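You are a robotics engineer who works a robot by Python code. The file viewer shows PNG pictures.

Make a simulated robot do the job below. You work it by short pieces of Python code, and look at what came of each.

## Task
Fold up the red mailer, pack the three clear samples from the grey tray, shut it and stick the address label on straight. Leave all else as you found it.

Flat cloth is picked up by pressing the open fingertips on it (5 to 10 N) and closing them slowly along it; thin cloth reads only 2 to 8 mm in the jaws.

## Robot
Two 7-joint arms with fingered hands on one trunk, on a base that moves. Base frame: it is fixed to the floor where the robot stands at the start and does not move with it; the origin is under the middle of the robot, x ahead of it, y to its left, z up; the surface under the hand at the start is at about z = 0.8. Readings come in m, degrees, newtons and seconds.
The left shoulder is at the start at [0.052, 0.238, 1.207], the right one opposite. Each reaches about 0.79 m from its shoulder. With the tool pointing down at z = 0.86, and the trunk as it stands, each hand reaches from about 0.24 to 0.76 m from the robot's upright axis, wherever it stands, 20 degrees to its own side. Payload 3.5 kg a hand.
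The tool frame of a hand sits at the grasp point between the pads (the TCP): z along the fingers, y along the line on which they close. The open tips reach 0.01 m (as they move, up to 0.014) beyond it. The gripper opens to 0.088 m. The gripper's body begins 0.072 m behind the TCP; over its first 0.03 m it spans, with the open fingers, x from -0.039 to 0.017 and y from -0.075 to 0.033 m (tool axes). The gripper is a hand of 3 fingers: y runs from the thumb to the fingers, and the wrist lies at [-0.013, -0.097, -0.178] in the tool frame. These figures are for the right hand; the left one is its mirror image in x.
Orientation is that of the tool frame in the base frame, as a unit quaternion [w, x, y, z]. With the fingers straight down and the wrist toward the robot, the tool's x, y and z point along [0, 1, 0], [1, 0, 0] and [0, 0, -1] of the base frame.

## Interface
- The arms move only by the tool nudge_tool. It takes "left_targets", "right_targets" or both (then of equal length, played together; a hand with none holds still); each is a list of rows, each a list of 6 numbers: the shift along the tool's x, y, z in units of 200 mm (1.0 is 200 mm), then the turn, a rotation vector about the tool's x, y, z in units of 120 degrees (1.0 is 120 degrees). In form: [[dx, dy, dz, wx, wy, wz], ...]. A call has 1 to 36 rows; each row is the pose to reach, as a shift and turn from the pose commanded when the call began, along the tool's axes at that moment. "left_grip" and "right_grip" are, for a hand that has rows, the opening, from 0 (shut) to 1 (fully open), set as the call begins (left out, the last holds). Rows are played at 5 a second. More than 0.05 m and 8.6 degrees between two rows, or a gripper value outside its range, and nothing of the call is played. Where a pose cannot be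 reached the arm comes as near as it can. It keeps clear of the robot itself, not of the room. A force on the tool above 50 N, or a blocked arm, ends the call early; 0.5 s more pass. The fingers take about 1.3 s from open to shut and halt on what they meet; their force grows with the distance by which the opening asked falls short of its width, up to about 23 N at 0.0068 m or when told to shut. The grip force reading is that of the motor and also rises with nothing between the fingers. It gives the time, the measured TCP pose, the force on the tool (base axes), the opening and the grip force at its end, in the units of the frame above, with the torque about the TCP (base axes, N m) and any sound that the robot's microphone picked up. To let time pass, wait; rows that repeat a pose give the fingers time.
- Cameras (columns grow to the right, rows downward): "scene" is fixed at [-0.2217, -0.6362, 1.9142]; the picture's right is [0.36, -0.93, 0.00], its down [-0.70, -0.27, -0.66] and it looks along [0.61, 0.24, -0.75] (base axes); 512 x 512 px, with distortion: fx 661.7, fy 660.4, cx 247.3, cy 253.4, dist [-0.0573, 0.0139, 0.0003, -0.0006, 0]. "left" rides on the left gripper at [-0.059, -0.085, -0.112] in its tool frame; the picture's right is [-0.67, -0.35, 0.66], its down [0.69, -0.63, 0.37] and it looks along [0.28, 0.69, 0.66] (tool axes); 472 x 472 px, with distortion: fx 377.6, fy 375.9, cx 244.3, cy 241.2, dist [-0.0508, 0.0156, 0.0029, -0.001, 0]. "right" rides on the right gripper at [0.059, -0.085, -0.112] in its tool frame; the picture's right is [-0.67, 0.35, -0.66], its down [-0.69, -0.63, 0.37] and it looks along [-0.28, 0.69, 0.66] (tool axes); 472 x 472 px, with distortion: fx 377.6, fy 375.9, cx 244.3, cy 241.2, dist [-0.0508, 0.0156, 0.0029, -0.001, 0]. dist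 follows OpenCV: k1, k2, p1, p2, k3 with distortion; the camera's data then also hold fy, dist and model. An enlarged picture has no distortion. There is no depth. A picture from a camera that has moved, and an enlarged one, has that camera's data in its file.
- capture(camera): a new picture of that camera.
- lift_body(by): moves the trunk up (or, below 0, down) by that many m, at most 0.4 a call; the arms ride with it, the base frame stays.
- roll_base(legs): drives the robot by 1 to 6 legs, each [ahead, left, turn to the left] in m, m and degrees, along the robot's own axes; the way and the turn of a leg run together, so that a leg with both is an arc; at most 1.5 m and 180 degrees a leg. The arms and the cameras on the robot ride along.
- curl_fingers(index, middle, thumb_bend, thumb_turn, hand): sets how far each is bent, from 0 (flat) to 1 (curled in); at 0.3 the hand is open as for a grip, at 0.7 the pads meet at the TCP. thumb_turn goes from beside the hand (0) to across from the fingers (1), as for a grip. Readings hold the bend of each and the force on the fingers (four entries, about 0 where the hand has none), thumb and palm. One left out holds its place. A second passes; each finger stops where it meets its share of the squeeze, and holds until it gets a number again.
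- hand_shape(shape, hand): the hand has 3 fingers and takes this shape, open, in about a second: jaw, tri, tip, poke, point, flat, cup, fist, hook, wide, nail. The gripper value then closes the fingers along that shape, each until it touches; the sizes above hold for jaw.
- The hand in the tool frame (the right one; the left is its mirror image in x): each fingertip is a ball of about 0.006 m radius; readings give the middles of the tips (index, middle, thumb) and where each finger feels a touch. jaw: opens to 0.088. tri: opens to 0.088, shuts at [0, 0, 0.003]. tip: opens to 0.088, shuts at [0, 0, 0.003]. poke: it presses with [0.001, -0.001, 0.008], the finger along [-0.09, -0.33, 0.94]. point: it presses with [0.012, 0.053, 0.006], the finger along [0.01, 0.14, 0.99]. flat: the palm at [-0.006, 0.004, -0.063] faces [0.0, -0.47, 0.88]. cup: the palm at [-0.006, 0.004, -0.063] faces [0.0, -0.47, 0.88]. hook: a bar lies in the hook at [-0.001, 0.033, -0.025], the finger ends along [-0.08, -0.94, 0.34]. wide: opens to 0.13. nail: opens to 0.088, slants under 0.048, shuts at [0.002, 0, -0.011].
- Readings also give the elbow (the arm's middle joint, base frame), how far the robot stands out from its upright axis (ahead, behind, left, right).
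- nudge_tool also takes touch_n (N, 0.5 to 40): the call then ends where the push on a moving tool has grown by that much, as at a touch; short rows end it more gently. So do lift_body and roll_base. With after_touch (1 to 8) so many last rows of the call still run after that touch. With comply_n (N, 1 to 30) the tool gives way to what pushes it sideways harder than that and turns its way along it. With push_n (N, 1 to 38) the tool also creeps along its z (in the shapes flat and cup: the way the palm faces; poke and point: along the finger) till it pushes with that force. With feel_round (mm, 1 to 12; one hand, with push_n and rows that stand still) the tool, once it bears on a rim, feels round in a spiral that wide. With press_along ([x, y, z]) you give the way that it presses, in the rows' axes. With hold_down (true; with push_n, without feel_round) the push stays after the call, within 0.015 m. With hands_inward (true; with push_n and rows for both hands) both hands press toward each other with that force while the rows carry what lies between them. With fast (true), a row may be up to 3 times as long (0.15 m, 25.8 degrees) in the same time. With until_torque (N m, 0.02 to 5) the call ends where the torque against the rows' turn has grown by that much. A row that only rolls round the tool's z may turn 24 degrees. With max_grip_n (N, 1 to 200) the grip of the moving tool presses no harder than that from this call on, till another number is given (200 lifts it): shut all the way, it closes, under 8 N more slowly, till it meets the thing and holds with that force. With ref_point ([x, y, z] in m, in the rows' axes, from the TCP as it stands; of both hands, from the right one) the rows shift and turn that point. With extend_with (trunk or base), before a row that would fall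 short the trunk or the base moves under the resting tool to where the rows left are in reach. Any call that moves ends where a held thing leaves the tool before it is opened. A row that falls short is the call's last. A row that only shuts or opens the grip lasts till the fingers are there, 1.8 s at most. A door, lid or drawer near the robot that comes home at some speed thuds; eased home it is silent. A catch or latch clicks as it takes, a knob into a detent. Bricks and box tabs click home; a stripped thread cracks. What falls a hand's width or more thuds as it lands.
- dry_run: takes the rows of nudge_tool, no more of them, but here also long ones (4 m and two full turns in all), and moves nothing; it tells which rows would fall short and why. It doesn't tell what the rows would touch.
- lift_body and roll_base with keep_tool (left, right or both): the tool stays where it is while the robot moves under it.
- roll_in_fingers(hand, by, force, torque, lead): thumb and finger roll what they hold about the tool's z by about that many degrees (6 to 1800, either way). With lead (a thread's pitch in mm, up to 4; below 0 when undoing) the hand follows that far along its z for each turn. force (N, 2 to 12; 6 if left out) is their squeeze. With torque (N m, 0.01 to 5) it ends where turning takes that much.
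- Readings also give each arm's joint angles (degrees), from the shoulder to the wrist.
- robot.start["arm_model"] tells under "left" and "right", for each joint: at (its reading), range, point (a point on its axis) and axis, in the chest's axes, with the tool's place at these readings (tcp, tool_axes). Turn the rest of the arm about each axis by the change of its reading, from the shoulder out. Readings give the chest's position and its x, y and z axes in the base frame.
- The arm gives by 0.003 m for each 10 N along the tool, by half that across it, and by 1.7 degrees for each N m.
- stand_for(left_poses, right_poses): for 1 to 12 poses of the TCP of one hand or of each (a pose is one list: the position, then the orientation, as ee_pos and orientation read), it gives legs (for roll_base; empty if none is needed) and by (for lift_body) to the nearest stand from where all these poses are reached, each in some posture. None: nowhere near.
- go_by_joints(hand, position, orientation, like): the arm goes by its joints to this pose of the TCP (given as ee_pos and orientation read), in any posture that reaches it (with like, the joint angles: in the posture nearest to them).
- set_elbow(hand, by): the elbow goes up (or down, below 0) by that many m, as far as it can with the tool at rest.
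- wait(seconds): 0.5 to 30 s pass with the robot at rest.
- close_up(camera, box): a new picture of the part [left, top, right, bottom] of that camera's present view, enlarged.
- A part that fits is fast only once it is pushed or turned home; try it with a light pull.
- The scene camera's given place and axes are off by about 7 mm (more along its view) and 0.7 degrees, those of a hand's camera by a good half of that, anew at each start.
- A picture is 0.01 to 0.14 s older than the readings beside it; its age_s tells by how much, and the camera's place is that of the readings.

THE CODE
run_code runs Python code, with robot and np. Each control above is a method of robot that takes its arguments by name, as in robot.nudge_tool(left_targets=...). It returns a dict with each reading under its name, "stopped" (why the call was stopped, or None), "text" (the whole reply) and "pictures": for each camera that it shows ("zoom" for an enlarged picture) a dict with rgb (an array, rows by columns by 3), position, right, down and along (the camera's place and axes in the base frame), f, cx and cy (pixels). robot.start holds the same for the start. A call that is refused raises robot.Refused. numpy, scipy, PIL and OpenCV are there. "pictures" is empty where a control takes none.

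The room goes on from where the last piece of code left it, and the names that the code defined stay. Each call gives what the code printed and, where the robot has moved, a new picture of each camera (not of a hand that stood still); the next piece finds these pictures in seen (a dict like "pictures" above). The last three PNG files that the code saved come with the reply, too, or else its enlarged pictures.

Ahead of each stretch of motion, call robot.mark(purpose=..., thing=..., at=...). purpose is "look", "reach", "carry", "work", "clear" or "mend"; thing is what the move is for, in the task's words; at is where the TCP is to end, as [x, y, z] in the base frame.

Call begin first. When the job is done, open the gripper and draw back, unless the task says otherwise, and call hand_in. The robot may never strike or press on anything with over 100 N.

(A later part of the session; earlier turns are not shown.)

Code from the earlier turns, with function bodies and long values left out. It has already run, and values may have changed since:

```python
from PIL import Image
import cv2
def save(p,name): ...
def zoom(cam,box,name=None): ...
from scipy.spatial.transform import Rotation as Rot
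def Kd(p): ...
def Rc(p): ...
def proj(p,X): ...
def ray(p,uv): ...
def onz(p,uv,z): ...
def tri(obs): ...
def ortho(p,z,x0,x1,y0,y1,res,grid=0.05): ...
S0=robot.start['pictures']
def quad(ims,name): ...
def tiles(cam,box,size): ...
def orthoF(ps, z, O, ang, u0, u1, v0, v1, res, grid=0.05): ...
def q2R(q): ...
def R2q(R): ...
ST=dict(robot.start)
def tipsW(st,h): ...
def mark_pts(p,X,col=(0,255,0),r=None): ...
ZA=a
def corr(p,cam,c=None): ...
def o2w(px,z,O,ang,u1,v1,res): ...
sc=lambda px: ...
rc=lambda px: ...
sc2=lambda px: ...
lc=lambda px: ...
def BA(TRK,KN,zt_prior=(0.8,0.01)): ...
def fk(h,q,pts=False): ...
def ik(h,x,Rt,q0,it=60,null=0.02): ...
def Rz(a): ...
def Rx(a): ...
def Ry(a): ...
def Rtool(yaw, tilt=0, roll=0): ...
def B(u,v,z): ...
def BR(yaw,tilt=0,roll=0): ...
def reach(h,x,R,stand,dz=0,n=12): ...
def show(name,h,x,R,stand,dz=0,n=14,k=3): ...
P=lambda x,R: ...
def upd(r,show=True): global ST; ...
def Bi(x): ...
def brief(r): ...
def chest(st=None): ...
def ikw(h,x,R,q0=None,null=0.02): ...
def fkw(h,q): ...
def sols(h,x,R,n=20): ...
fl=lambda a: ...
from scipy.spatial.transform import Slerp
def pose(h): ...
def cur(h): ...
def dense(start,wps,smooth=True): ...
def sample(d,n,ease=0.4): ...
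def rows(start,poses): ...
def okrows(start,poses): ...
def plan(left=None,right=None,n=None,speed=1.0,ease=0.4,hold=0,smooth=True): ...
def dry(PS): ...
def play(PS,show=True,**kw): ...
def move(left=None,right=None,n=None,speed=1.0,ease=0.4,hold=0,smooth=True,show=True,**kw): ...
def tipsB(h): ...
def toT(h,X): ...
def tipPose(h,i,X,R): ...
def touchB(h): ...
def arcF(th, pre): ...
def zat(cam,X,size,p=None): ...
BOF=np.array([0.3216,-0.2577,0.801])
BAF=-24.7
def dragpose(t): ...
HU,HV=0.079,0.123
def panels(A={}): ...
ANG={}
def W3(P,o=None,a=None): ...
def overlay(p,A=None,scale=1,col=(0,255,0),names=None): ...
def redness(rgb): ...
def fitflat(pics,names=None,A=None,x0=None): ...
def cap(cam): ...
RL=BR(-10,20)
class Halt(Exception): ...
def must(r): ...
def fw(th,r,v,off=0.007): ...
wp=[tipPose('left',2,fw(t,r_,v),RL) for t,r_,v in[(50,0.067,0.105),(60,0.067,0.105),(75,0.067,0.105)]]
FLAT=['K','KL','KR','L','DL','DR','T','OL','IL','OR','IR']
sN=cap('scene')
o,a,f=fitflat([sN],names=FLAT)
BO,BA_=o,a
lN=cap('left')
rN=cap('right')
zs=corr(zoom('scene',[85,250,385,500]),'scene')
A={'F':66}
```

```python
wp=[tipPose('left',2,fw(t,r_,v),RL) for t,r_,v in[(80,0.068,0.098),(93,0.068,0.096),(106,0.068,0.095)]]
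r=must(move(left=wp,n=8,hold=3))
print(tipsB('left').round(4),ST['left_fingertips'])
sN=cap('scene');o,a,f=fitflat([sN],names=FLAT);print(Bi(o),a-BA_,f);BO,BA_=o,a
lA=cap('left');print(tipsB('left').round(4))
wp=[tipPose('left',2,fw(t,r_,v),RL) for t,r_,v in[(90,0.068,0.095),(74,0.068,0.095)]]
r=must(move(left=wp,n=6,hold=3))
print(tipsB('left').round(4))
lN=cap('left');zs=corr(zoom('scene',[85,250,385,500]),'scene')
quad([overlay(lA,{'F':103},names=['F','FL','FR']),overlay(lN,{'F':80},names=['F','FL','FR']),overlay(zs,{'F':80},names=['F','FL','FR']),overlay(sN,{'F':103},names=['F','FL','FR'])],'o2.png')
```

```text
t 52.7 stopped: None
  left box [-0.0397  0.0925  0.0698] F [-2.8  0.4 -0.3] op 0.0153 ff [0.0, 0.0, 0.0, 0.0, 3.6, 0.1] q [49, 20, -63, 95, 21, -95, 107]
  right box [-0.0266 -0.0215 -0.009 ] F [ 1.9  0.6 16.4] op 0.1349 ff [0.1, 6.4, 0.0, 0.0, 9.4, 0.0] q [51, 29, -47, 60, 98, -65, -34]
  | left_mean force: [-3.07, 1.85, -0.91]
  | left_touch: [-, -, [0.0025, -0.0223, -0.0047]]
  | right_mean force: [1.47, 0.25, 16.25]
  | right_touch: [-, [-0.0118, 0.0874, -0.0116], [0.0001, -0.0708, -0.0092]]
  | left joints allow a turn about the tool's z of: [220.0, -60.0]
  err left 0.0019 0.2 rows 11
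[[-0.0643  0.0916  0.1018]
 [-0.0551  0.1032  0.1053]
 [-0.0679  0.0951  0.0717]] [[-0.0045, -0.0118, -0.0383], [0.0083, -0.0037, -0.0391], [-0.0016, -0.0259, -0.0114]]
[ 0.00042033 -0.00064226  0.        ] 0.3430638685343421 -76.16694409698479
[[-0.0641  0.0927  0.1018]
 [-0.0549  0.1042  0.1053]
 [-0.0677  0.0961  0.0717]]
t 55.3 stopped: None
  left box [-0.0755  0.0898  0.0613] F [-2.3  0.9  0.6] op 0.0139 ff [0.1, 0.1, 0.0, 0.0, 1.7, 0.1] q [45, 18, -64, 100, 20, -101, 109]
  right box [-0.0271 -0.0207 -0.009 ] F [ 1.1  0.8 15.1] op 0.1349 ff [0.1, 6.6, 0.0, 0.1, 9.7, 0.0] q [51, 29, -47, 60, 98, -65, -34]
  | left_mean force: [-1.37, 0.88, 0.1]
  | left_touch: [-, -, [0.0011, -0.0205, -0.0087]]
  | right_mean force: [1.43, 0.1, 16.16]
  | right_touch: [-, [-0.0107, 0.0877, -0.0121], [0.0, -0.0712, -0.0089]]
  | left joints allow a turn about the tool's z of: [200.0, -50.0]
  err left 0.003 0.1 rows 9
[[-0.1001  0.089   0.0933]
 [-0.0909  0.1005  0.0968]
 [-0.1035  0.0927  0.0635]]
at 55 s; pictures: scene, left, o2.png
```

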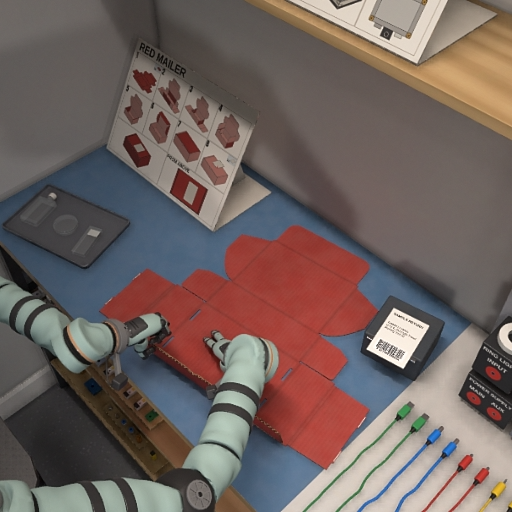

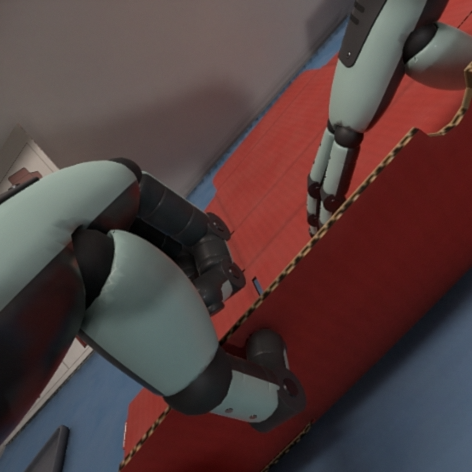

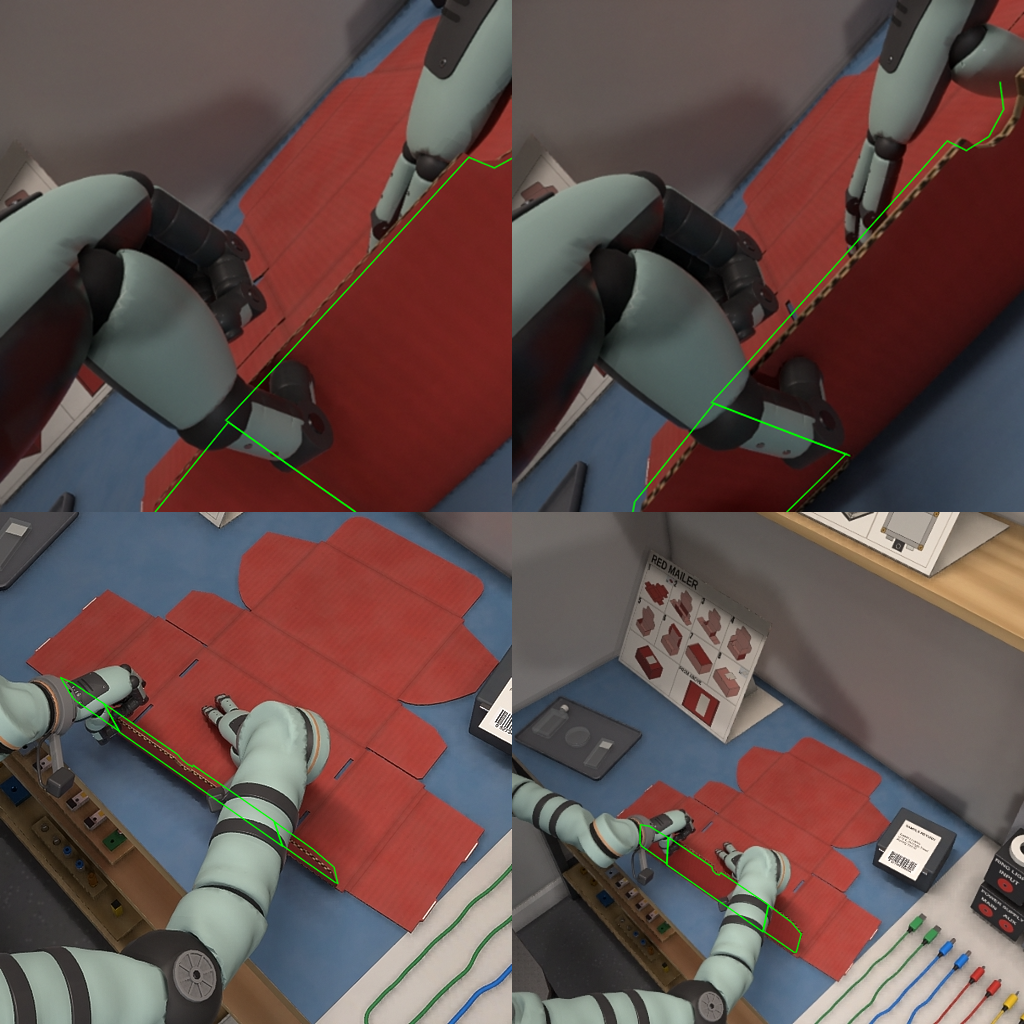

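```python
wp=[tipPose('left',2,fw(t,r_,v),RL) for t,r_,v in[(62,0.068,0.095),(50,0.068,0.095)]]
r=must(move(left=wp,n=5,hold=3))
print(tipsB('left').round(4))
lN=cap('left');zs=corr(zoom('scene',[85,250,385,500]),'scene')
quad([overlay(lN,{'F':55},names=['F','FL','FR']),overlay(zs,{'F':55},names=['F','FL','FR'])],'o2.png')
```

```text
t 56.9 stopped: None
  left box [-0.0999  0.0907  0.0457] F [-0.2  0.8 -0.3] op 0.0138 ff [0.0, 0.1, 0.1, 0.0, 0.1, 0.0] q [42, 18, -66, 101, 16, -102, 111]
  right box [-0.027  -0.0208 -0.009 ] F [ 1.7  0.5 16.2] op 0.1349 ff [0.1, 6.6, 0.0, 0.0, 9.6, 0.0] q [51, 29, -47, 60, 98, -65, -34]
  | left_mean force: [0.14, -0.03, -0.07]
  | right_mean force: [1.58, 0.46, 16.41]
  | right_touch: [-, [-0.0109, 0.0872, -0.0118], [0.0001, -0.0711, -0.0091]]
  | left joints allow a turn about the tool's z of: [190.0, -50.0]
  err left 0.0017 0.2 rows 8
[[-0.1245  0.0899  0.0777]
 [-0.1153  0.1014  0.0812]
 [-0.1269  0.0938  0.0495]]
at 57 s; pictures: scene, left, o2.png
```

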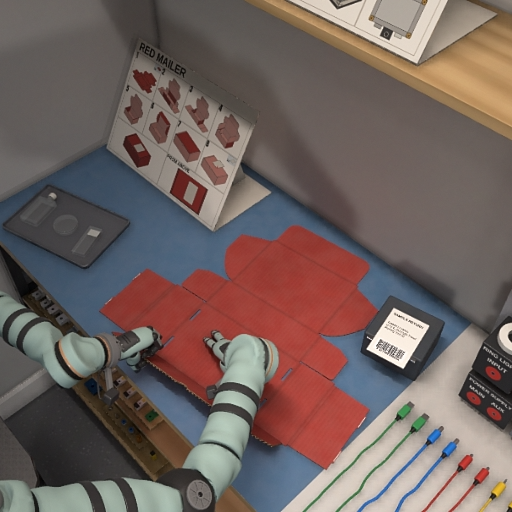

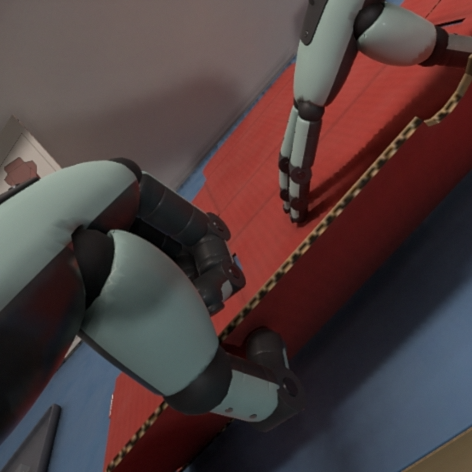

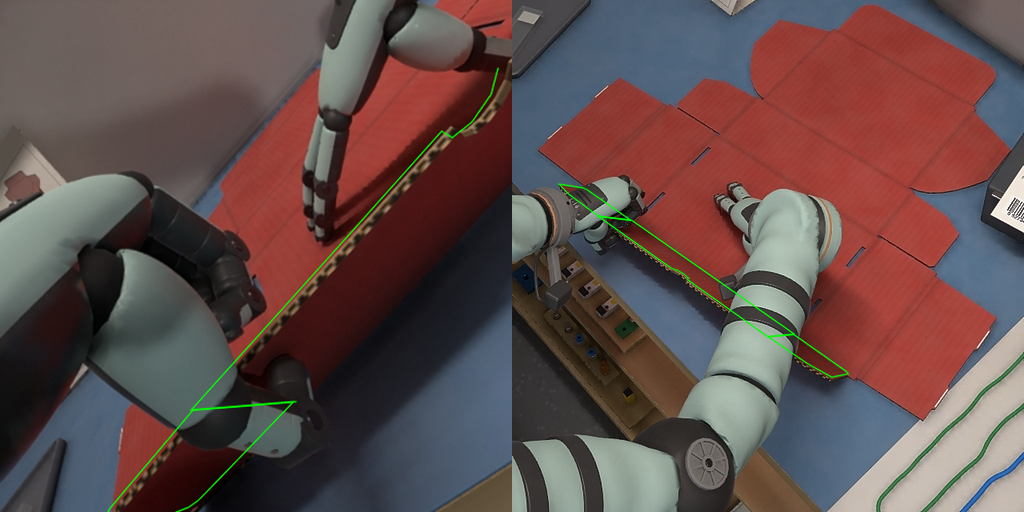

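```python
robot.mark(purpose='reach',thing='red mailer (hold the base down)',at=fl(B(0.04,-0.03,0.011)))
p,R=pose('right')
r=must(move(right=[(p+[0,0,0.016],R),(B(0.0,-0.025,0.025),BR(55))],n=4,right_grip=1.0,show=False))
PS=plan(right=[(B(0.035,-0.03,0.026),BR(48)),(B(0.04,-0.03,0.017),BR(45))],n=7);dry(PS)
r=must(play(PS,right_grip=0.0));print(tipsB('right').round(4))
r=must(move(right=[cur('right')],n=6,push_n=16,hold_down=True));print(tipsB('right').round(4))
```

```text
dry: every row is in reach
right fingertips at the last pose, as now bent (base frame): [[0.502, -0.318, 0.822], [0.511, -0.33, 0.822], [0.382, -0.393, 0.823]]
t 60.0 stopped: None
  left box [-0.1     0.0901  0.0461] F [ 0.6 -0.3  0.4] op 0.0138 ff [0.2, 0.1, 0.0, 0.0, 0.1, 0.0] q [42, 18, -66, 101, 16, -102, 111]
  right box [ 0.0403 -0.0296  0.0116] F [0.5 1.1 3.4] op 0.0885 ff [0.0, 3.6, 0.0, 0.0, 0.1, 0.0] q [58, 24, -46, 46, 92, -57, -24]
  | right_touch: [-, [-0.0095, 0.0514, 0.0091], -]
  | right joints allow a turn about the tool's z of: [110.0, -10.0]
  err right 0.0054 0.4 rows 7
[[ 0.071   0.0083  0.0092]
 [ 0.0812 -0.0015  0.0093]
 [ 0.0026 -0.0677  0.0116]]
t 61.7 stopped: None
  left box [-0.1005  0.0904  0.0463] F [-0.5  0.4 -0.2] op 0.0138 ff [0.1, 0.1, 0.0, 0.0, 0.0, 0.0] q [42, 18, -66, 101, 16, -102, 111]
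  right box [ 0.0411 -0.0294  0.0095] F [-0.4  0.4 17.9] op 0.0712 ff [5.6, 7.0, 0.0, 0.0, 4.4, 0.1] q [59, 23, -45, 44, 93, -56, -26]
  | left_mean force: [0.07, 0.1, 0.03]
  | right_mean force: [1.54, 1.02, 13.91]
  | right_touch: [[0.0087, 0.0404, 0.0083], [-0.009, 0.0469, 0.0088], [0.0023, -0.0498, 0.0069]]
  | right joints allow a turn about the tool's z of: [110.0, -10.0]
  err right 0.0076 1.0 rows 6
[[ 0.0648  0.0004  0.0069]
 [ 0.0804 -0.0034  0.0076]
 [ 0.0081 -0.0622  0.0073]]
at 62 s; pictures: scene, right
```

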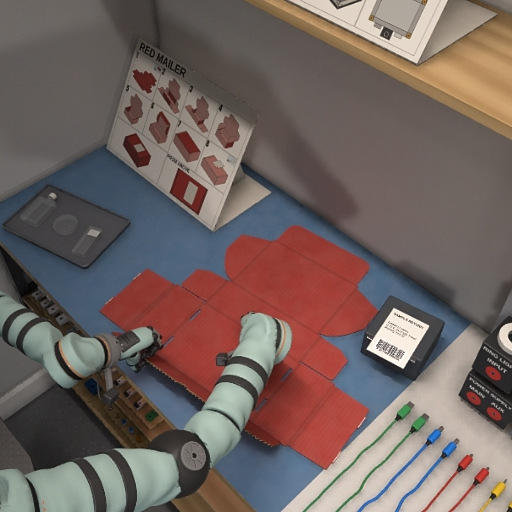

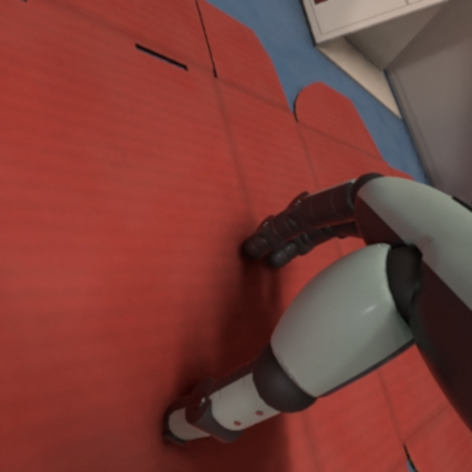

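```python
robot.mark(purpose='work',thing='red mailer (crease the front wall)',at=fl(tipPose('left',2,fw(144,0.066,0.09),RL)[0]))
sN=cap('scene');o,a,f=fitflat([sN],names=FLAT);print(Bi(o),a-BA_,f);BO,BA_=o,a
RL=pose('left')[1]
wp=[tipPose('left',2,fw(t,r_,v),RL) for t,r_,v in[(65,0.068,0.094),(85,0.068,0.093),(105,0.067,0.092),(125,0.066,0.09),(145,0.066,0.09)]]
r=must(move(left=wp,n=13,hold=4))
print(tipsB('left').round(4),ST['left_fingertips'])
lA=cap('left');zA=corr(zoom('scene',[85,250,385,500]),'scene')
wp=[tipPose('left',2,fw(t,r_,v),RL) for t,r_,v in[(125,0.067,0.09),(105,0.068,0.09),(88,0.068,0.09),(72,0.068,0.09)]]
r=must(move(left=wp,n=9,hold=3))
print(tipsB('left').round(4))
lN=cap('left');zs=corr(zoom('scene',[85,250,385,500]),'scene')
quad([overlay(lA,{'F':142},names=['F','FL','FR']),overlay(lN,{'F':85},names=['F','FL','FR']),overlay(zA,{'F':142}),overlay(zs,{'F':85})],'o2.png')
```

```text
[-4.84863600e-04  1.18918771e-05  0.00000000e+00] -0.023007640967982468 -78.89627049268641
t 65.6 stopped: None
  left box [-0.0031  0.0853  0.0434] F [-6.4  1.1  8. ] op 0.0132 ff [0.0, 0.0, 0.0, 0.0, 10.4, 0.0] q [54, 18, -66, 82, 19, -84, 106]
  right box [ 0.0419 -0.0265  0.0095] F [ 3.3  3.1 18.4] op 0.0035 ff [18.0, 15.5, 0.0, 0.0, 0.0, 0.0] q [59, 22, -45, 43, 92, -57, -26]
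  | left_mean force: [-6.57, 2.36, 8.16]
  | left_touch: [-, -, [0.0018, -0.019, -0.006]]
  | right_mean force: [4.07, 1.96, 15.89]
  | right_touch: [[0.0021, -0.0024, 0.0011], [-0.0064, 0.0046, 0.0033], -]
  | left joints allow a turn about the tool's z of: [140.0, -70.0]
  err left 0.0034 0.2 rows 17
[[-0.0276  0.0846  0.0755]
 [-0.0183  0.0961  0.0789]
 [-0.0301  0.0884  0.0473]] [[-0.0045, -0.0118, -0.0383], [0.0083, -0.0037, -0.0391], [-0.001, -0.0242, -0.0129]]
t 68.2 stopped: None
  left box [-0.0778  0.0856  0.0595] F [-0.4 -1.1  0.5] op 0.0142 ff [0.0, 0.0, 0.0, 0.0, 0.1, 0.1] q [46, 18, -65, 99, 20, -101, 110]
  right box [ 0.0422 -0.026   0.0097] F [-0.4  3.8 16.5] op 0.0019 ff [0.0, 16.8, 0.0, 0.0, 0.1, 0.1] q [59, 23, -45, 44, 92, -57, -25]
  | left_mean force: [-0.06, -0.15, -0.1]
  | right_mean force: [1.34, 4.05, 15.96]
  | right_touch: [-, [-0.0061, 0.0041, 0.0033], -]
  | left joints allow a turn about the tool's z of: [200.0, -50.0]
  err left 0.0023 0.3 rows 12
[[-0.1024  0.0848  0.0914]
 [-0.0933  0.0963  0.0949]
 [-0.1048  0.0887  0.0633]]
at 68 s; pictures: scene, right, left, o2.png
```

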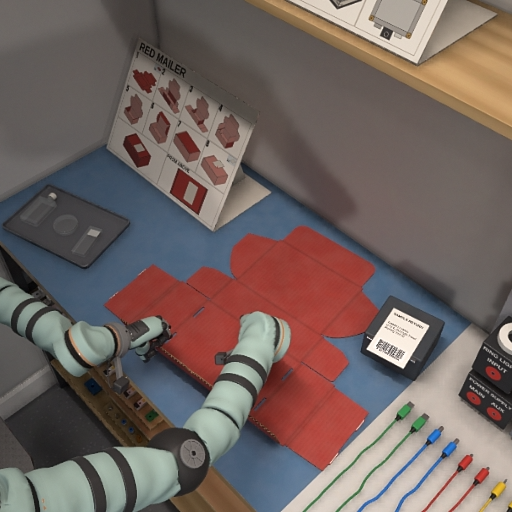

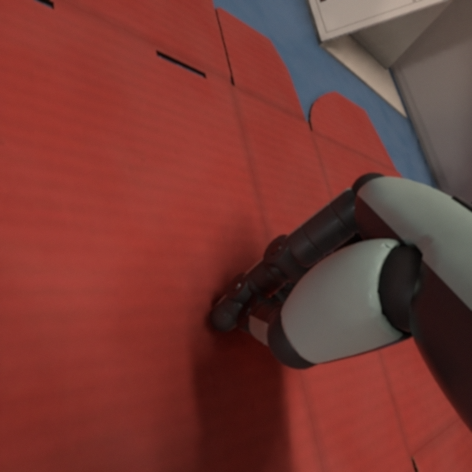

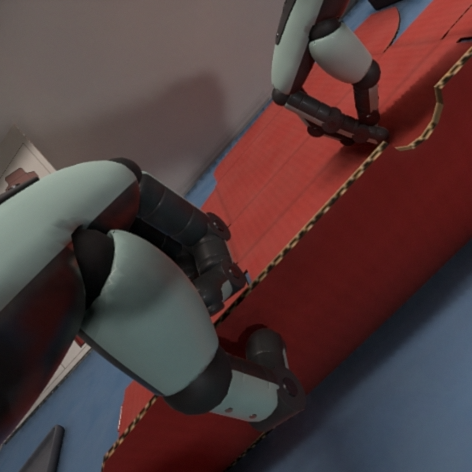

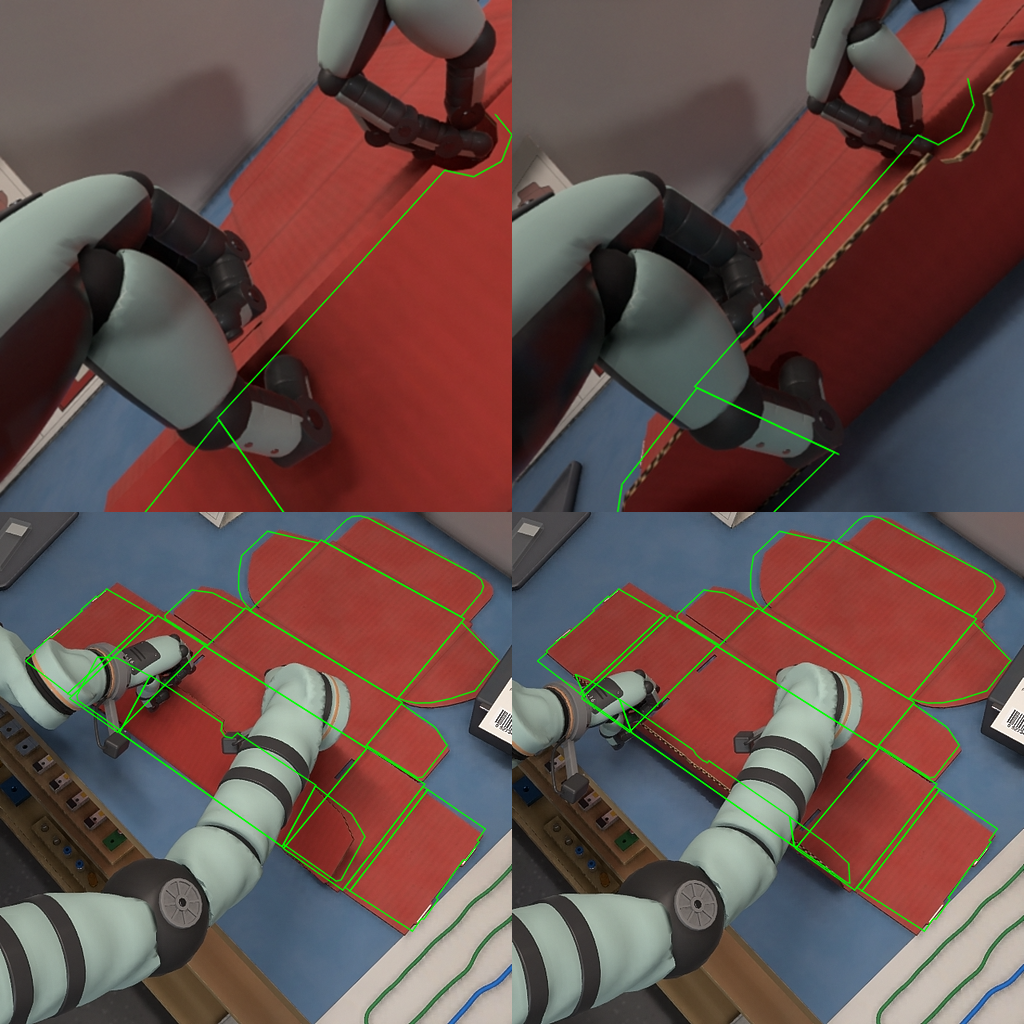

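```python
oA,aA,f=fitflat([zA],names=FLAT);print(Bi(oA),aA-BA_)
o,a,f=fitflat([zs],names=FLAT);print(Bi(o),a-BA_)
BO,BA_=oA,aA
i1=overlay(zA,{'F':132},2)[350:900,50:900];i3=overlay(lA,{'F':132},names=['F','FL','FR'])
BO,BA_=o,a
i2=overlay(zs,{'F':76},2)[350:900,50:900];i4=overlay(lN,{'F':76},names=['F','FL','FR'])
Image.fromarray(np.vstack([i1,i2])).save('o1.png')
quad([i3,i4,zoom('scene',[345,285,405,345]),zoom('scene',[225,385,305,465])],'o2.png')
```

```text
[0.00422127 0.00015309 0.        ] -2.47738878445516
[4.03942161e-03 1.13024611e-07 0.00000000e+00] -2.4243500580628474
at 68 s; pictures: o1.png, o2.png
```

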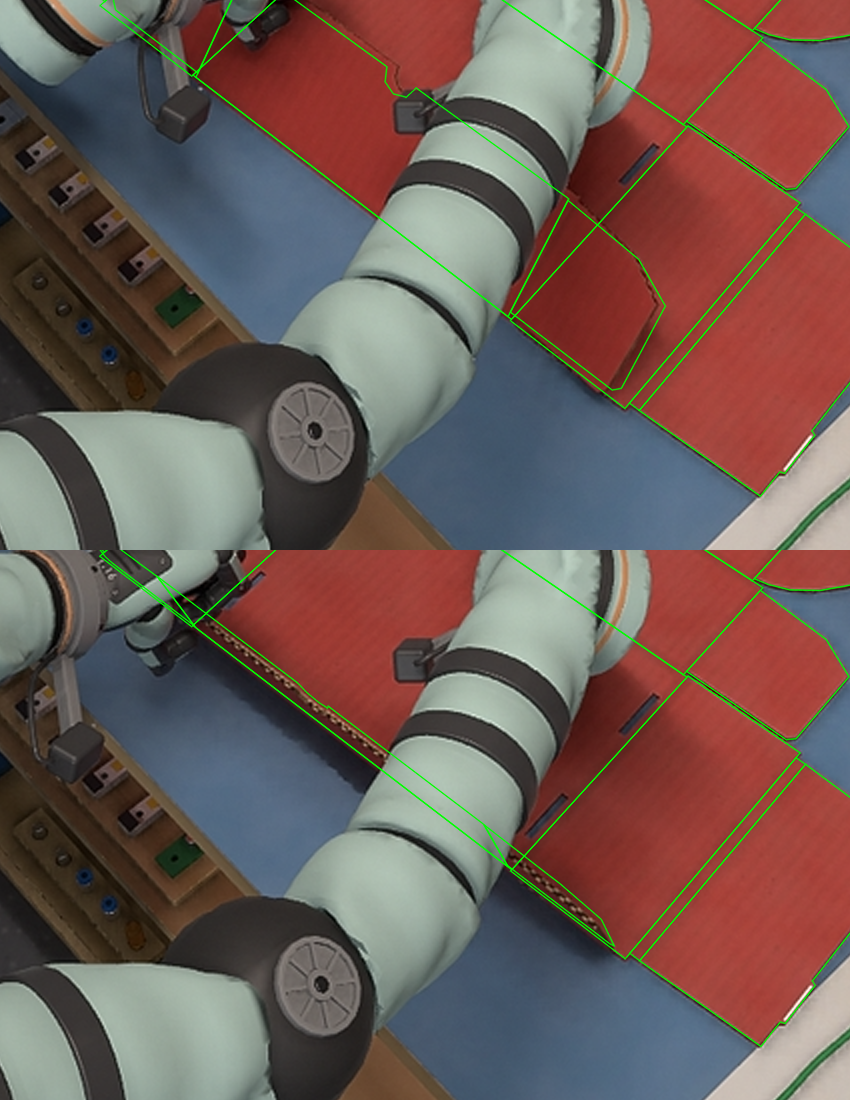

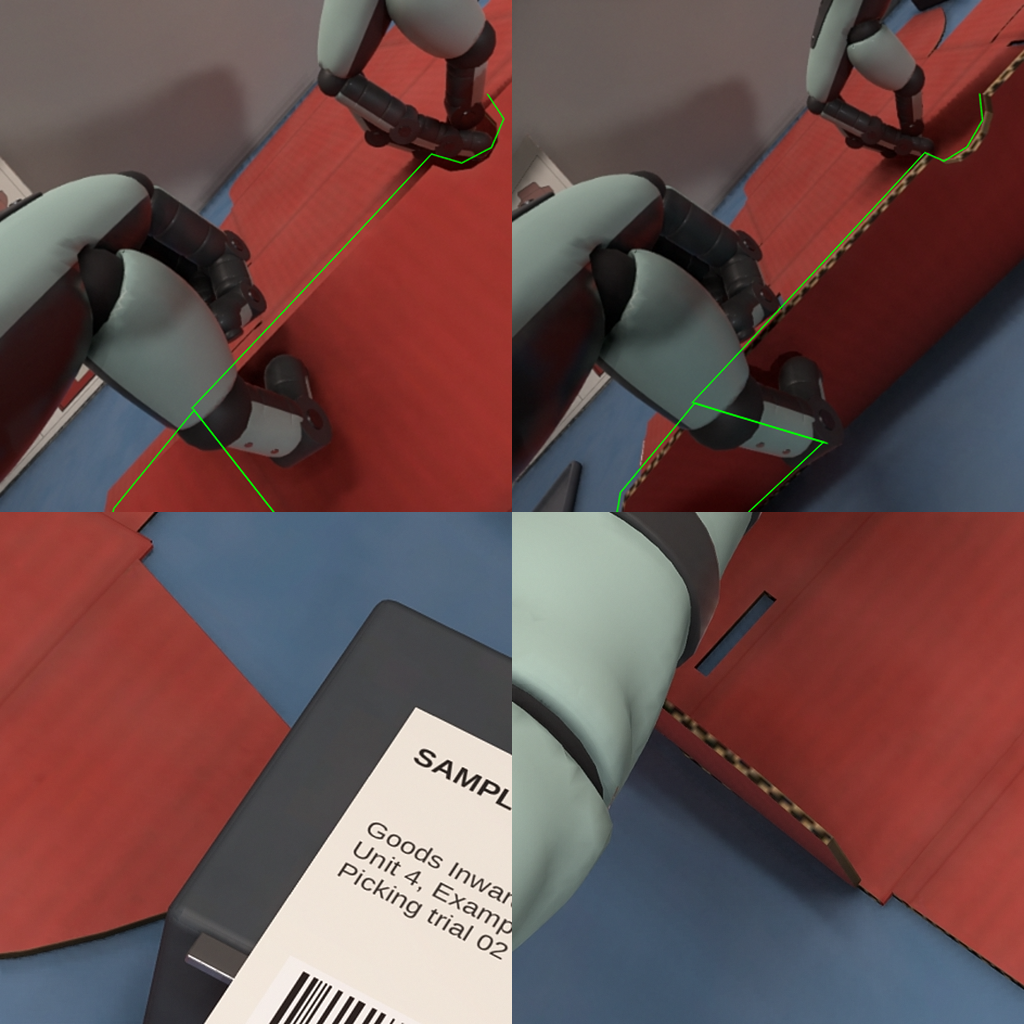

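```python
st0=robot.start;R0=q2R(st0['left_orientation']);p0=np.array(st0['left_ee_pos'])
za=corr(ZA,'scene');l0=corr(S0['left'],'left')
for n,a_,b_ in[('iMCP',(337,130),(122,180)),('iPIP',(381,197),(197,192)),('iDIP',(402,233),(222,207)),('tCMC',(240,205),(95,258)),('tMCP',(222,322),(222,368)),('tIP',(238,403),(303,386))]:
    X,e=tri([(za,a_),(l0,b_)]);print(n,(R0.T@(X-p0)).round(4),e)
def w0(t): return p0+R0@np.array(t)
zz=corr([t for t in [ZA]][0],'scene')
im=mark_pts(za,[w0([0.013,-0.097,-0.178])],r=0.045)
pz=dict(za);pz['rgb']=im
im=mark_pts(pz,[w0([0.013,-0.055,-0.122])],r=0.04);pz['rgb']=im
im=mark_pts(pz,[w0([-0.059,-0.085,-0.112])],r=0.012)
s0=corr(S0['scene'],'scene');x_,R_,P_=None,None,None
Image.fromarray(im).save('o1.png')
z=corr(zoom('scene',[0,280,200,480]),'scene')
p,R=pose('left');pz=dict(z)
for t,r_ in[([0.013,-0.097,-0.178],0.045),([0.013,-0.055,-0.122],0.04),([-0.059,-0.085,-0.112],0.012),([0.006,0.004,-0.063],0.005)]:
    pz['rgb']=mark_pts(pz,[p+R@np.array(t)],r=r_)
pz['rgb']=mark_pts(pz,[fkw('left',ST['left_joint angles'])[2][i] for i in(3,4,5)],col=(255,255,0),r=0.04)
Image.fromarray(cv2.resize(pz['rgb'],None,fx=2,fy=2)).save('o2.png')
```

```text
iMCP [-0.0062  0.0323 -0.0613] [array([-4.2, -2.4]), array([ 3.7, -1.8])]
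iPIP [-0.0141  0.0371 -0.0321] [array([-0.8, -1.1]), array([ 1., -0.])]
iDIP [-0.0114  0.0464 -0.0096] [array([-1.8, -4. ]), array([2.9, 0.4])]
tCMC [-0.0141 -0.0274 -0.082 ] [array([-2.7, -0.2]), array([ 2.5, -3.2])]
tMCP [-0.0118 -0.0458 -0.0512] [array([-3.4, -2.2]), array([ 4.8, -2.5])]
tIP [-0.0072 -0.0429 -0.0124] [array([-0.8,  0. ]), array([ 0.4, -0.8])]
at 68 s; pictures: o1.png, o2.png
```

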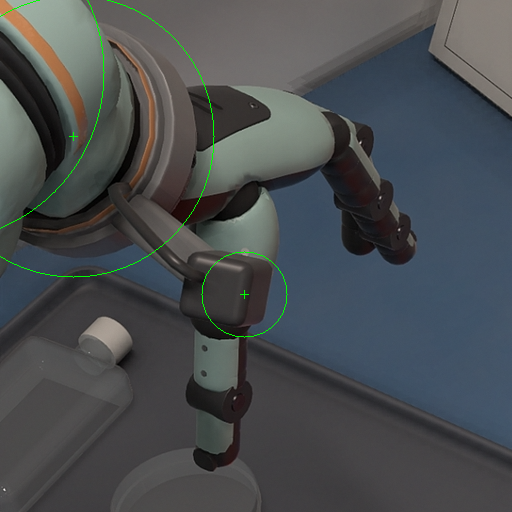

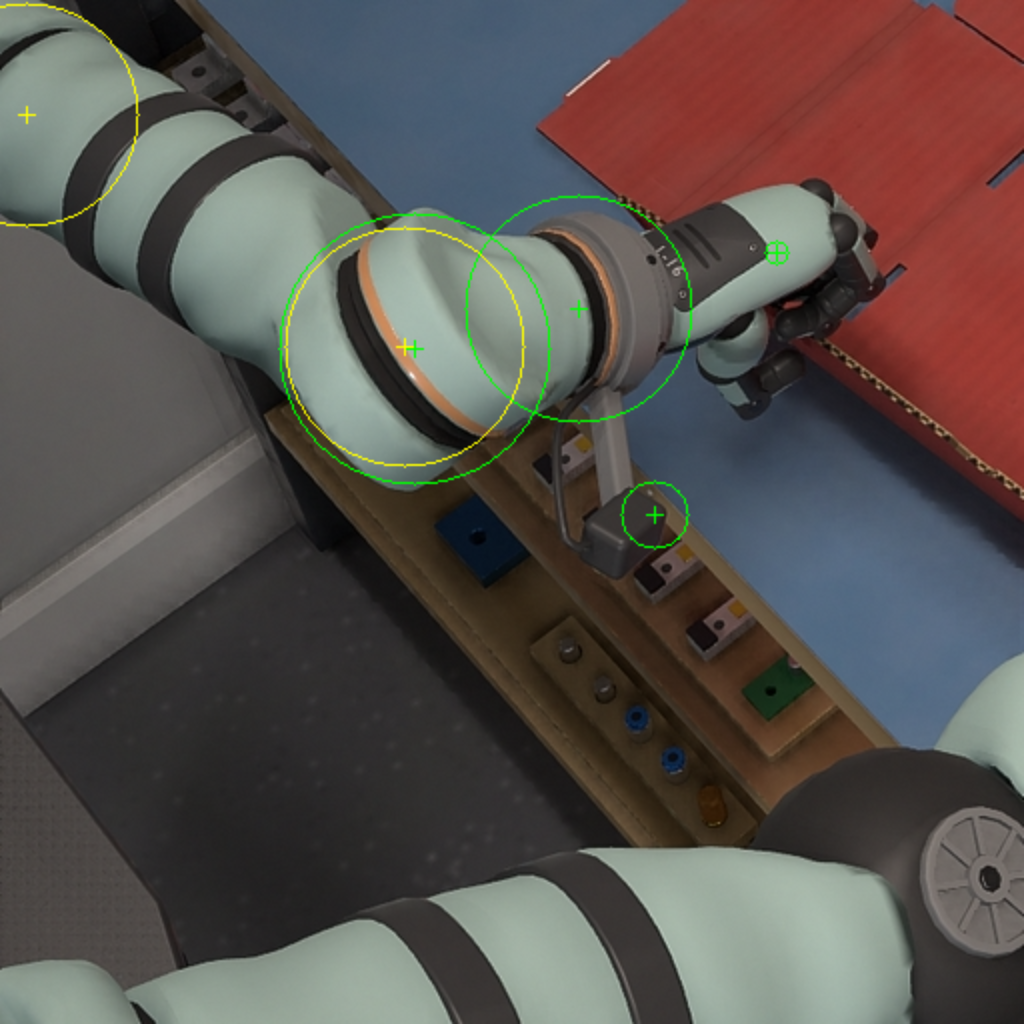

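```python
from scipy.optimize import brentq
JAW=[[0.005,0.0495,0.0025],[-0.009,0.05,0.003],[0,-0.05,0.001]]
SHUT=[[0.005,0.006,0.003],[-0.009,0.006,0.003],[0,-0.007,0.003]]
def jawtips(h,g):
    t=np.array(SHUT)+(np.array(JAW)-np.array(SHUT))*g;t[:,2]+=0.005*np.sin(np.pi*g)*np.array([1,1,0.6])
    if h=='left': t[:,0]*=-1
    return t
def arcpts(a,b,L,side,n=7):
    d=np.linalg.norm(b-a);e=(b-a)/d;nn=np.array([0,e[2],-e[1]])*side;nn/=np.linalg.norm(nn)
    if d>=L*0.999: return np.linspace(a,b,n)
    ph=brentq(lambda p:np.sin(p)/p-d/L,1e-3,3.1);Rr=L/2/ph;t=np.linspace(-ph,ph,n)
    return (a+b)/2+np.outer(Rr*np.sin(t),e)+np.outer(Rr*(np.cos(t)-np.cos(ph)),nn)
def handsph(h,tips):
    m=np.array([-1,1,1.]) if h=='left' else np.ones(3);t=np.array(tips)*m;S=[]
    for nm,a,i in(('index',[0.002,0.026,-0.066],0),('middle',[-0.013,0.026,-0.068],1)):
        P=arcpts(np.array(a),t[i],0.074,1,9)
        S+=[(nm if j<7 else nm+'tip',p,0.008 if j<5 else 0.006) for j,p in enumerate(P)]
    P=arcpts(np.array([0.004,-0.022,-0.082]),t[2],0.091,-1,10)
    S+=[('thumb' if j<8 else 'thumbtip',p,r) for j,(p,r) in enumerate(zip(P,[.013,.014,.014,.012,.009,.007,.007,.007,.007,.0062]))]
    for s in np.linspace(0,1,5):
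        for x in(0.003,-0.014): S.append(('palm',np.array([x,0.016,-0.073])*(1-s)+s*np.array([x-0.004,-0.035,-0.104]),0.012+0.006*s))
    for s,r in((0,0.034),(0.33,0.034),(0.66,0.04),(1,0.047)): S.append(('wrist',np.array([-0.013,-0.055,-0.122])*(1-s)+s*np.array([-0.013,-0.097,-0.178]),r))
    S+=[('cam',np.array([0.062,-0.093,-0.120]),0.017),('cam',np.array([0.035,-0.075,-0.122]),0.011)]
    return [s[0] for s in S],np.array([s[1]*m for s in S]),np.array([s[2] for s in S])
def polydist(P,X):
    c=P[0];n=np.zeros(3)
    for i in range(len(P)): n+=np.cross(P[i]-c,P[(i+1)%len(P)]-c)
    n/=np.linalg.norm(n);e1=(P[1]-c)/np.linalg.norm(P[1]-c);e2=np.cross(n,e1)
    p2=np.c_[(P-c)@e1,(P-c)@e2].astype(np.float32)*1000;x2=np.c_[(X-c)@e1,(X-c)@e2]*1000
    dd=np.array([max(0,-cv2.pointPolygonTest(p2,(float(a),float(b)),True)) for a,b in x2])/1000
    return np.hypot(dd,(X-c)@n)-0.0012
TN=Rz(-24.7)@np.array([1,0,0.]);TE=(np.array([0.415,-0.3227,0])+Rz(-13.5)@np.array([-0.1755,0,0]))@TN
def clear(h,ps,tips=None,A=None,o=None,a=None,lim=0.012,q=None,other=None,skip=()):
    tips=ST[h+'_fingertips'] if tips is None else tips
    N,C,Rr=handsph(h,tips);X=ps[0]+C@ps[1].T;N=list(N)
    if q is not None:
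        Pj=fkw(h,q)[2];F=np.linspace(Pj[3],Pj[5],7)[:-1];X=np.vstack([X,F]);Rr=np.r_[Rr,[0.05,0.045,0.043,0.042,0.042,0.042]];N+=['arm']*6
    res={}
    def add(n,d):
        for nm,x in zip(N,d):
            if x<lim and nm not in skip: res[(nm,n)]=min(res.get((nm,n),9),x)
    for n,P in panels(ANG if A is None else A).items(): add(n,polydist(W3(P,o,a),X)-Rr)
    add('table',np.hypot(np.maximum(0,TE-X@TN),np.maximum(X[:,2]-0.801,0)+np.maximum(0.775-X[:,2],0))-Rr)
    if other is not None:
        h2,ps2,t2=other;N2,C2,R2=handsph(h2,ST[h2+'_fingertips'] if t2 is None else t2);X2=ps2[0]+C2@ps2[1].T
        add('other',(np.linalg.norm(X[:,None]-X2[None],axis=2)-R2[None]).min(1)-Rr)
    return {k[0]+'-'+k[1]:int(round(v*1000)) for k,v in res.items()}
def axes(z,y):
    z=np.array(z,float);z/=np.linalg.norm(z);y=np.array(y,float);y-=z*(y@z);y/=np.linalg.norm(y);return np.c_[np.cross(y,z),y,z]
def dirv(az,el): return np.array([np.cos(np.radians(el))*np.cos(np.radians(az)),np.cos(np.radians(el))*np.sin(np.radians(az)),np.sin(np.radians(el))])
ANG={'F':73}
print(clear('left',pose('left')),clear('right',pose('right')))
# the future frame, tilted by 11 deg about the tuck's far edge
def tilted(H):
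    s=np.degrees(np.arcsin(H/0.463));A=dict(ANG);A['pitch']=s;A['dz']=0.384*np.sin(np.radians(s));return A
def BF(u,v,z): return BOF+Rz(BAF)@np.array([u,v,z])
print(panels(tilted(0.1))['T'][4],panels(tilted(0.1))['DL'][[4,5,6]])
tl=jawtips('left',1)
for az in(-90,-75,-60):
  for sup in(30,45,60):
    z=dirv(az,-5);yh=dirv(az+90,0);y=yh*np.cos(np.radians(sup))-np.array([0,0,1])*np.sin(np.radians(sup))
    R=Rz(BAF)@axes(z,y);x=BF(0.235,0.145,0.009)-R@tl[1]
    ss=sols('left',x,R,8)
    print(az,sup,clear('left',(x,R),tl,tilted(0.10),BOF,BAF,q=ss[0][1] if ss else None),ss[:2])
```

```text
{'index-F': 9, 'indextip-F': 6, 'middletip-F': 12, 'thumbtip-F': 6} {'indextip-base': 2, 'middletip-base': 2, 'thumbtip-base': 4, 'indextip-table': 4, 'middletip-table': 4, 'thumbtip-table': 6}
[ 0.37200733 -0.0965      0.00164795] [[0.19283844 0.1638     0.04128078]
 [0.21920117 0.1808     0.03544924]
 [0.27436761 0.1808     0.02324622]]
-90 30 {'thumb-KL': 11, 'thumbtip-KL': 9, 'index-DL': -4, 'indextip-DL': 1, 'middle-DL': 9, 'wrist-IL': 7, 'middle-table': 7, 'middletip-table': 3} []
-90 45 {'index-DL': -4, 'indextip-DL': 3, 'middle-DL': 5, 'middle-table': 8, 'middletip-table': 3} []
-90 60 {'index-DL': -3, 'indextip-DL': 5, 'middle-DL': 3, 'indextip-table': 10, 'middle-table': 9, 'middletip-table': 3} []
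-75 30 {'thumbtip-K': 9, 'thumb-KL': 5, 'thumbtip-KL': 10, 'palm-KL': 11, 'wrist-KL': 8, 'thumbtip-L': 11, 'index-DL': -2, 'indextip-DL': 2, 'middle-DL': 10, 'thumbtip-DL': 10, 'wrist-IL': -24, 'arm-IL': 1, 'middle-table': 7, 'middletip-table': 3} [(36, [68, 24, -105, 38, -107, -26, -31], [-0.22, 0.39, 0.27]), (32, [71, 23, -115, 37, -94, -30, -32], [-0.21, 0.39, 0.28])]
-75 45 {'index-DL': -2, 'indextip-DL': 3, 'middle-DL': 7, 'wrist-IL': 11, 'middle-table': 8, 'middletip-table': 3} [(33, [57, 21, -54, 35, -63, 28, -136], [-0.23, 0.4, 0.24]), (33, [56, 20, -46, 35, 122, -30, 61], [-0.24, 0.39, 0.24])]
-75 60 {'index-DL': -1, 'indextip-DL': 5, 'middle-DL': 3, 'indextip-table': 10, 'middle-table': 9, 'middletip-table': 3} [(11, [74, 14, -127, 13, -139, -44, 57], [-0.22, 0.34, 0.28]), (11, [64, 11, -17, 13, -105, 51, -134], [-0.22, 0.34, 0.27])]
-60 30 {'thumb-K': 11, 'thumbtip-K': 11, 'thumb-KL': -2, 'palm-KL': -14, 'wrist-KL': -26, 'thumbtip-L': 11, 'index-DL': 0, 'indextip-DL': 2, 'middle-DL': 12, 'thumbtip-DL': 11, 'wrist-OL': -21, 'wrist-SL': -25, 'wrist-IL': -30, 'arm-IL': -6, 'middle-table': 7, 'middletip-table': 3} [(49, [62, 26, -87, 51, -42, -21, -109], [-0.23, 0.41, 0.26]), (37, [62, 26, -87, 51, 127, 21, 60], [-0.23, 0.41, 0.26])]
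-60 45 {'palm-KL': -8, 'wrist-KL': -2, 'index-DL': 0, 'indextip-DL': 3, 'middle-DL': 8, 'wrist-OL': 5, 'wrist-SL': 5, 'wrist-IL': 4, 'middle-table': 8, 'middletip-table': 3} [(37, [52, 22, -51, 51, 51, -16, 135], [-0.25, 0.41, 0.22]), (24, [55, 24, -59, 51, -140, 13, -40], [-0.24, 0.41, 0.23])]
-60 60 {'palm-KL': 11, 'index-DL': 1, 'indextip-DL': 6, 'middle-DL': 5, 'indextip-table': 10, 'middle-table': 9, 'middletip-table': 3} [(34, [76, 26, -106, 45, 19, 6, -138], [-0.2, 0.39, 0.31]), (31, [50, 13, -21, 44, -133, 40, -85], [-0.26, 0.37, 0.21])]
at 68 s; pictures: none, as the robot has not moved
```

```python
print(BOF@TN-TE, ST['right_fingertips'])
BOF=BOF+TN*(0.055-(BOF@TN-TE))+Rz(BAF)@np.array([0,0.015,0]);print(BOF)
def shov(az,sup,el=-5,h='left',ang=None):
    s=1 if h=='left' else -1
    z=dirv(az,el);yh=dirv(az+90*s,0);y=yh*np.cos(np.radians(sup))-np.array([0,0,1])*np.sin(np.radians(sup))
    return Rz(BA_ if ang is None else ang)@axes(z,y)
for H in(0.11,0.13):
  for az,sup in((-72,50),(-78,52),(-78,58),(-84,52)):
    R=shov(az,sup,-3,ang=BAF);x=BF(0.228,0.145,0.0095)-R@tl[1]
    q,e=ikw('left',x,R,[55,22,-60,40,60,-25,120])
    print(H,az,sup,clear('left',(x,R),tl,tilted(H),BOF,BAF,q=q,lim=0.01),q.round(),round(e,4))
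RS=shov(-76,54,-3,ang=BAF);xS=BF(0.215,0.225,0.02)-RS@tl[1]
for t in(0,0.3,0.6,1):
    o=BO+(BOF-BO)*t;a=BA_+(BAF-BA_)*t
    print(t,clear('left',(xS,RS),tl,tilted(0.125*t),o,a,lim=0.02))
p,R=pose('left')
wpL=[(p+Rz(BA_)@np.array([-0.015,0.01,0.05]),R),(BF(0.04,0.2,0.15),Slerp([0,1],Rot.from_matrix([R,RS]))(0.45).as_matrix()),(xS+[0,0,0.03],RS)]
print(np.degrees(Rot.from_matrix(RS@R.T).magnitude()))
PS=plan(left=wpL);print(len(PS['left']))
q=np.array(ST['left_joint angles'])
for ps in PS['left'][::2]:
    q,e=ikw('left',*ps,q);print(q.round(),round(e,3),clear('left',ps,q=q))
dry(PS);
```

```text
0.06014160618571729 [[0.0043, -0.0059, -0.0002], [-0.01, 0.006, -0.0004], [-0.0022, 0.0029, -0.0023]]
[ 0.32319681 -0.24192387  0.801     ]
0.11 -72 50 {'index-DL': 4, 'indextip-DL': 8, 'wrist-IL': 7, 'middle-table': 8, 'middletip-table': 3} [ 52.  24. -45.  44. 112. -30.  77.] 0.0
0.11 -78 52 {'index-DL': 3, 'indextip-DL': 8, 'middle-table': 9, 'middletip-table': 3} [ 56.  20. -38.  32. 122. -44.  67.] 0.0
0.11 -78 58 {'index-DL': 4, 'indextip-DL': 9, 'middle-DL': 9, 'middle-table': 9, 'middletip-table': 3} [ 60.  18. -37.  23. 124. -50.  71.] 0.0001
0.11 -84 52 {'index-DL': 2, 'indextip-DL': 8, 'middle-DL': 10, 'middle-table': 9, 'middletip-table': 3} [ 65.  13. -25.   7. 124. -58.  52.] 0.0051
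0.13 -72 50 {'index-DL': 10, 'wrist-IL': -6, 'arm-IL': 3, 'middle-table': 8, 'middletip-table': 3} [ 52.  24. -45.  44. 112. -30.  77.] 0.0
0.13 -78 52 {'index-DL': 9, 'wrist-IL': 6, 'middle-table': 9, 'middletip-table': 3} [ 56.  20. -38.  32. 122. -44.  67.] 0.0
0.13 -78 58 {'index-DL': 9, 'middle-table': 9, 'middletip-table': 3} [ 60.  18. -37.  23. 124. -50.  71.] 0.0001
0.13 -84 52 {'index-DL': 8, 'middle-table': 9, 'middletip-table': 3} [ 65.  13. -25.   7. 124. -58.  52.] 0.0051
0 {'middle-table': 19, 'middletip-table': 14}
0.3 {'middle-table': 19, 'middletip-table': 14}
0.6 {'middle-table': 19, 'middletip-table': 14}
1 {'middle-table': 19, 'middletip-table': 14}
113.06751107582078
18
[  45.   18.  -62.  104.   23. -107.  109.] 0.0 {}
[  42.   20.  -55.  113.   29. -112.  109.] 0.0 {}
[  37.   26.  -44.  120.   38. -109.  111.] 0.0 {}
[ 32.  35. -32. 122.  49. -99. 111.] 0.0 {}
[ 29.  38. -23. 115.  60. -88. 109.] 0.0 {}
[ 30.  37. -17. 104.  69. -81. 107.] 0.0 {}
[ 32.  34. -14.  91.  77. -74. 104.] 0.0 {}
[ 36.  30. -11.  76.  84. -69.  99.] 0.0 {}
[ 41.  25.  -9.  60.  91. -66.  92.] 0.0 {}
dry: every row is in reach
left fingertips at the last pose, as now bent (base frame): [[0.594, -0.087, 0.911], [0.59, -0.084, 0.896], [0.58, -0.111, 0.917]]
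at 68 s; pictures: scene
```

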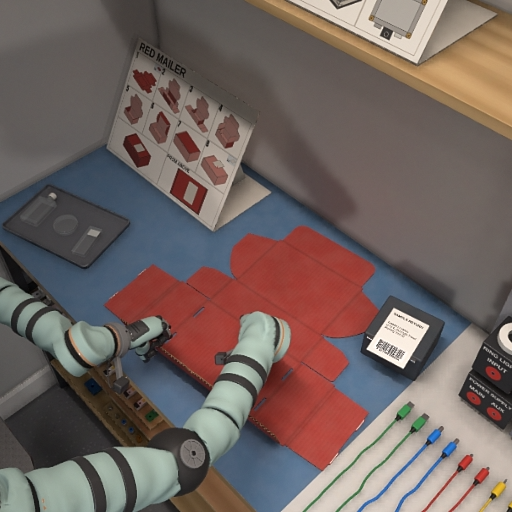

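```python
def wallpt(r,v,th=73): t=np.radians(th);return B(-HU-r*np.cos(t),v,0.001+r*np.sin(t))
p,R=pose('right')
wpR=[(p+[0,0,0.04],R),(B(0.0,-0.04,0.105),BR(25,5)),(wallpt(0.108,-0.03),BR(0,17)),(wallpt(0.05,-0.03),BR(0,17))]
PS=plan(left=wpL,right=wpR,n=20,hold=1)
for a_,b_ in zip(PS['left'][::2],PS['right'][::2]): print(clear('right',b_,jawtips('right',0.55),other=('left',a_,None),lim=0.015))
dry(PS)
robot.mark(purpose='reach',thing='red mailer (front wall)',at=fl(wallpt(0.05,-0.03)))
r=must(play(PS,right_grip=0.36))
upd(robot.hand_shape(shape='jaw',hand='left'),False)
print(tipsB('right').round(4),ST['right_fingertips'])
```

```text
{'indextip-base': 9, 'middletip-base': 8, 'thumbtip-base': 11, 'middletip-K': 13, 'indextip-table': 11, 'middletip-table': 10, 'thumbtip-table': 13}
{}
{}
{}
{}
{}
{'thumbtip-F': 12}
{}
{}
{}
{}
dry: every row is in reach
left fingertips at the last pose, as now bent (base frame): [[0.594, -0.087, 0.911], [0.59, -0.084, 0.896], [0.58, -0.111, 0.917]]
right fingertips at the last pose, as now bent (base frame): [[0.311, -0.317, 0.84], [0.318, -0.333, 0.843], [0.317, -0.325, 0.844]]
t 73.4 stopped: None
  left box [0.1042 0.2379 0.0954] F [-0.2 -0.6  0.7] op 0.0141 ff [0.0, 0.1, 0.0, 0.0, 0.0, 0.0] q [43, 23, -7, 54, 93, -65, 90]
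  right box [-0.0952 -0.0354  0.0402] F [-0.   0.1  0. ] op 0.0461 ff [0.0, 0.0, 0.1, 0.1, 0.0, 0.0] q [27, 37, -47, 112, 18, -76, 81]
  | left joints allow a turn about the tool's z of: [70.0, -30.0]
  | right joints allow a turn about the tool's z of: [70.0, -70.0]
  err left 0.0023 0.2 rows 21
  err right 0.0103 0.5 rows 21
[[-0.0672 -0.0301  0.045 ]
 [-0.0662 -0.0434  0.0458]
 [-0.123  -0.0358  0.029 ]] [[0.0051, 0.0282, 0.0033], [-0.0082, 0.0293, 0.0028], [-0.0002, -0.0299, 0.0026]]
at 74 s; pictures: scene, right, left
```

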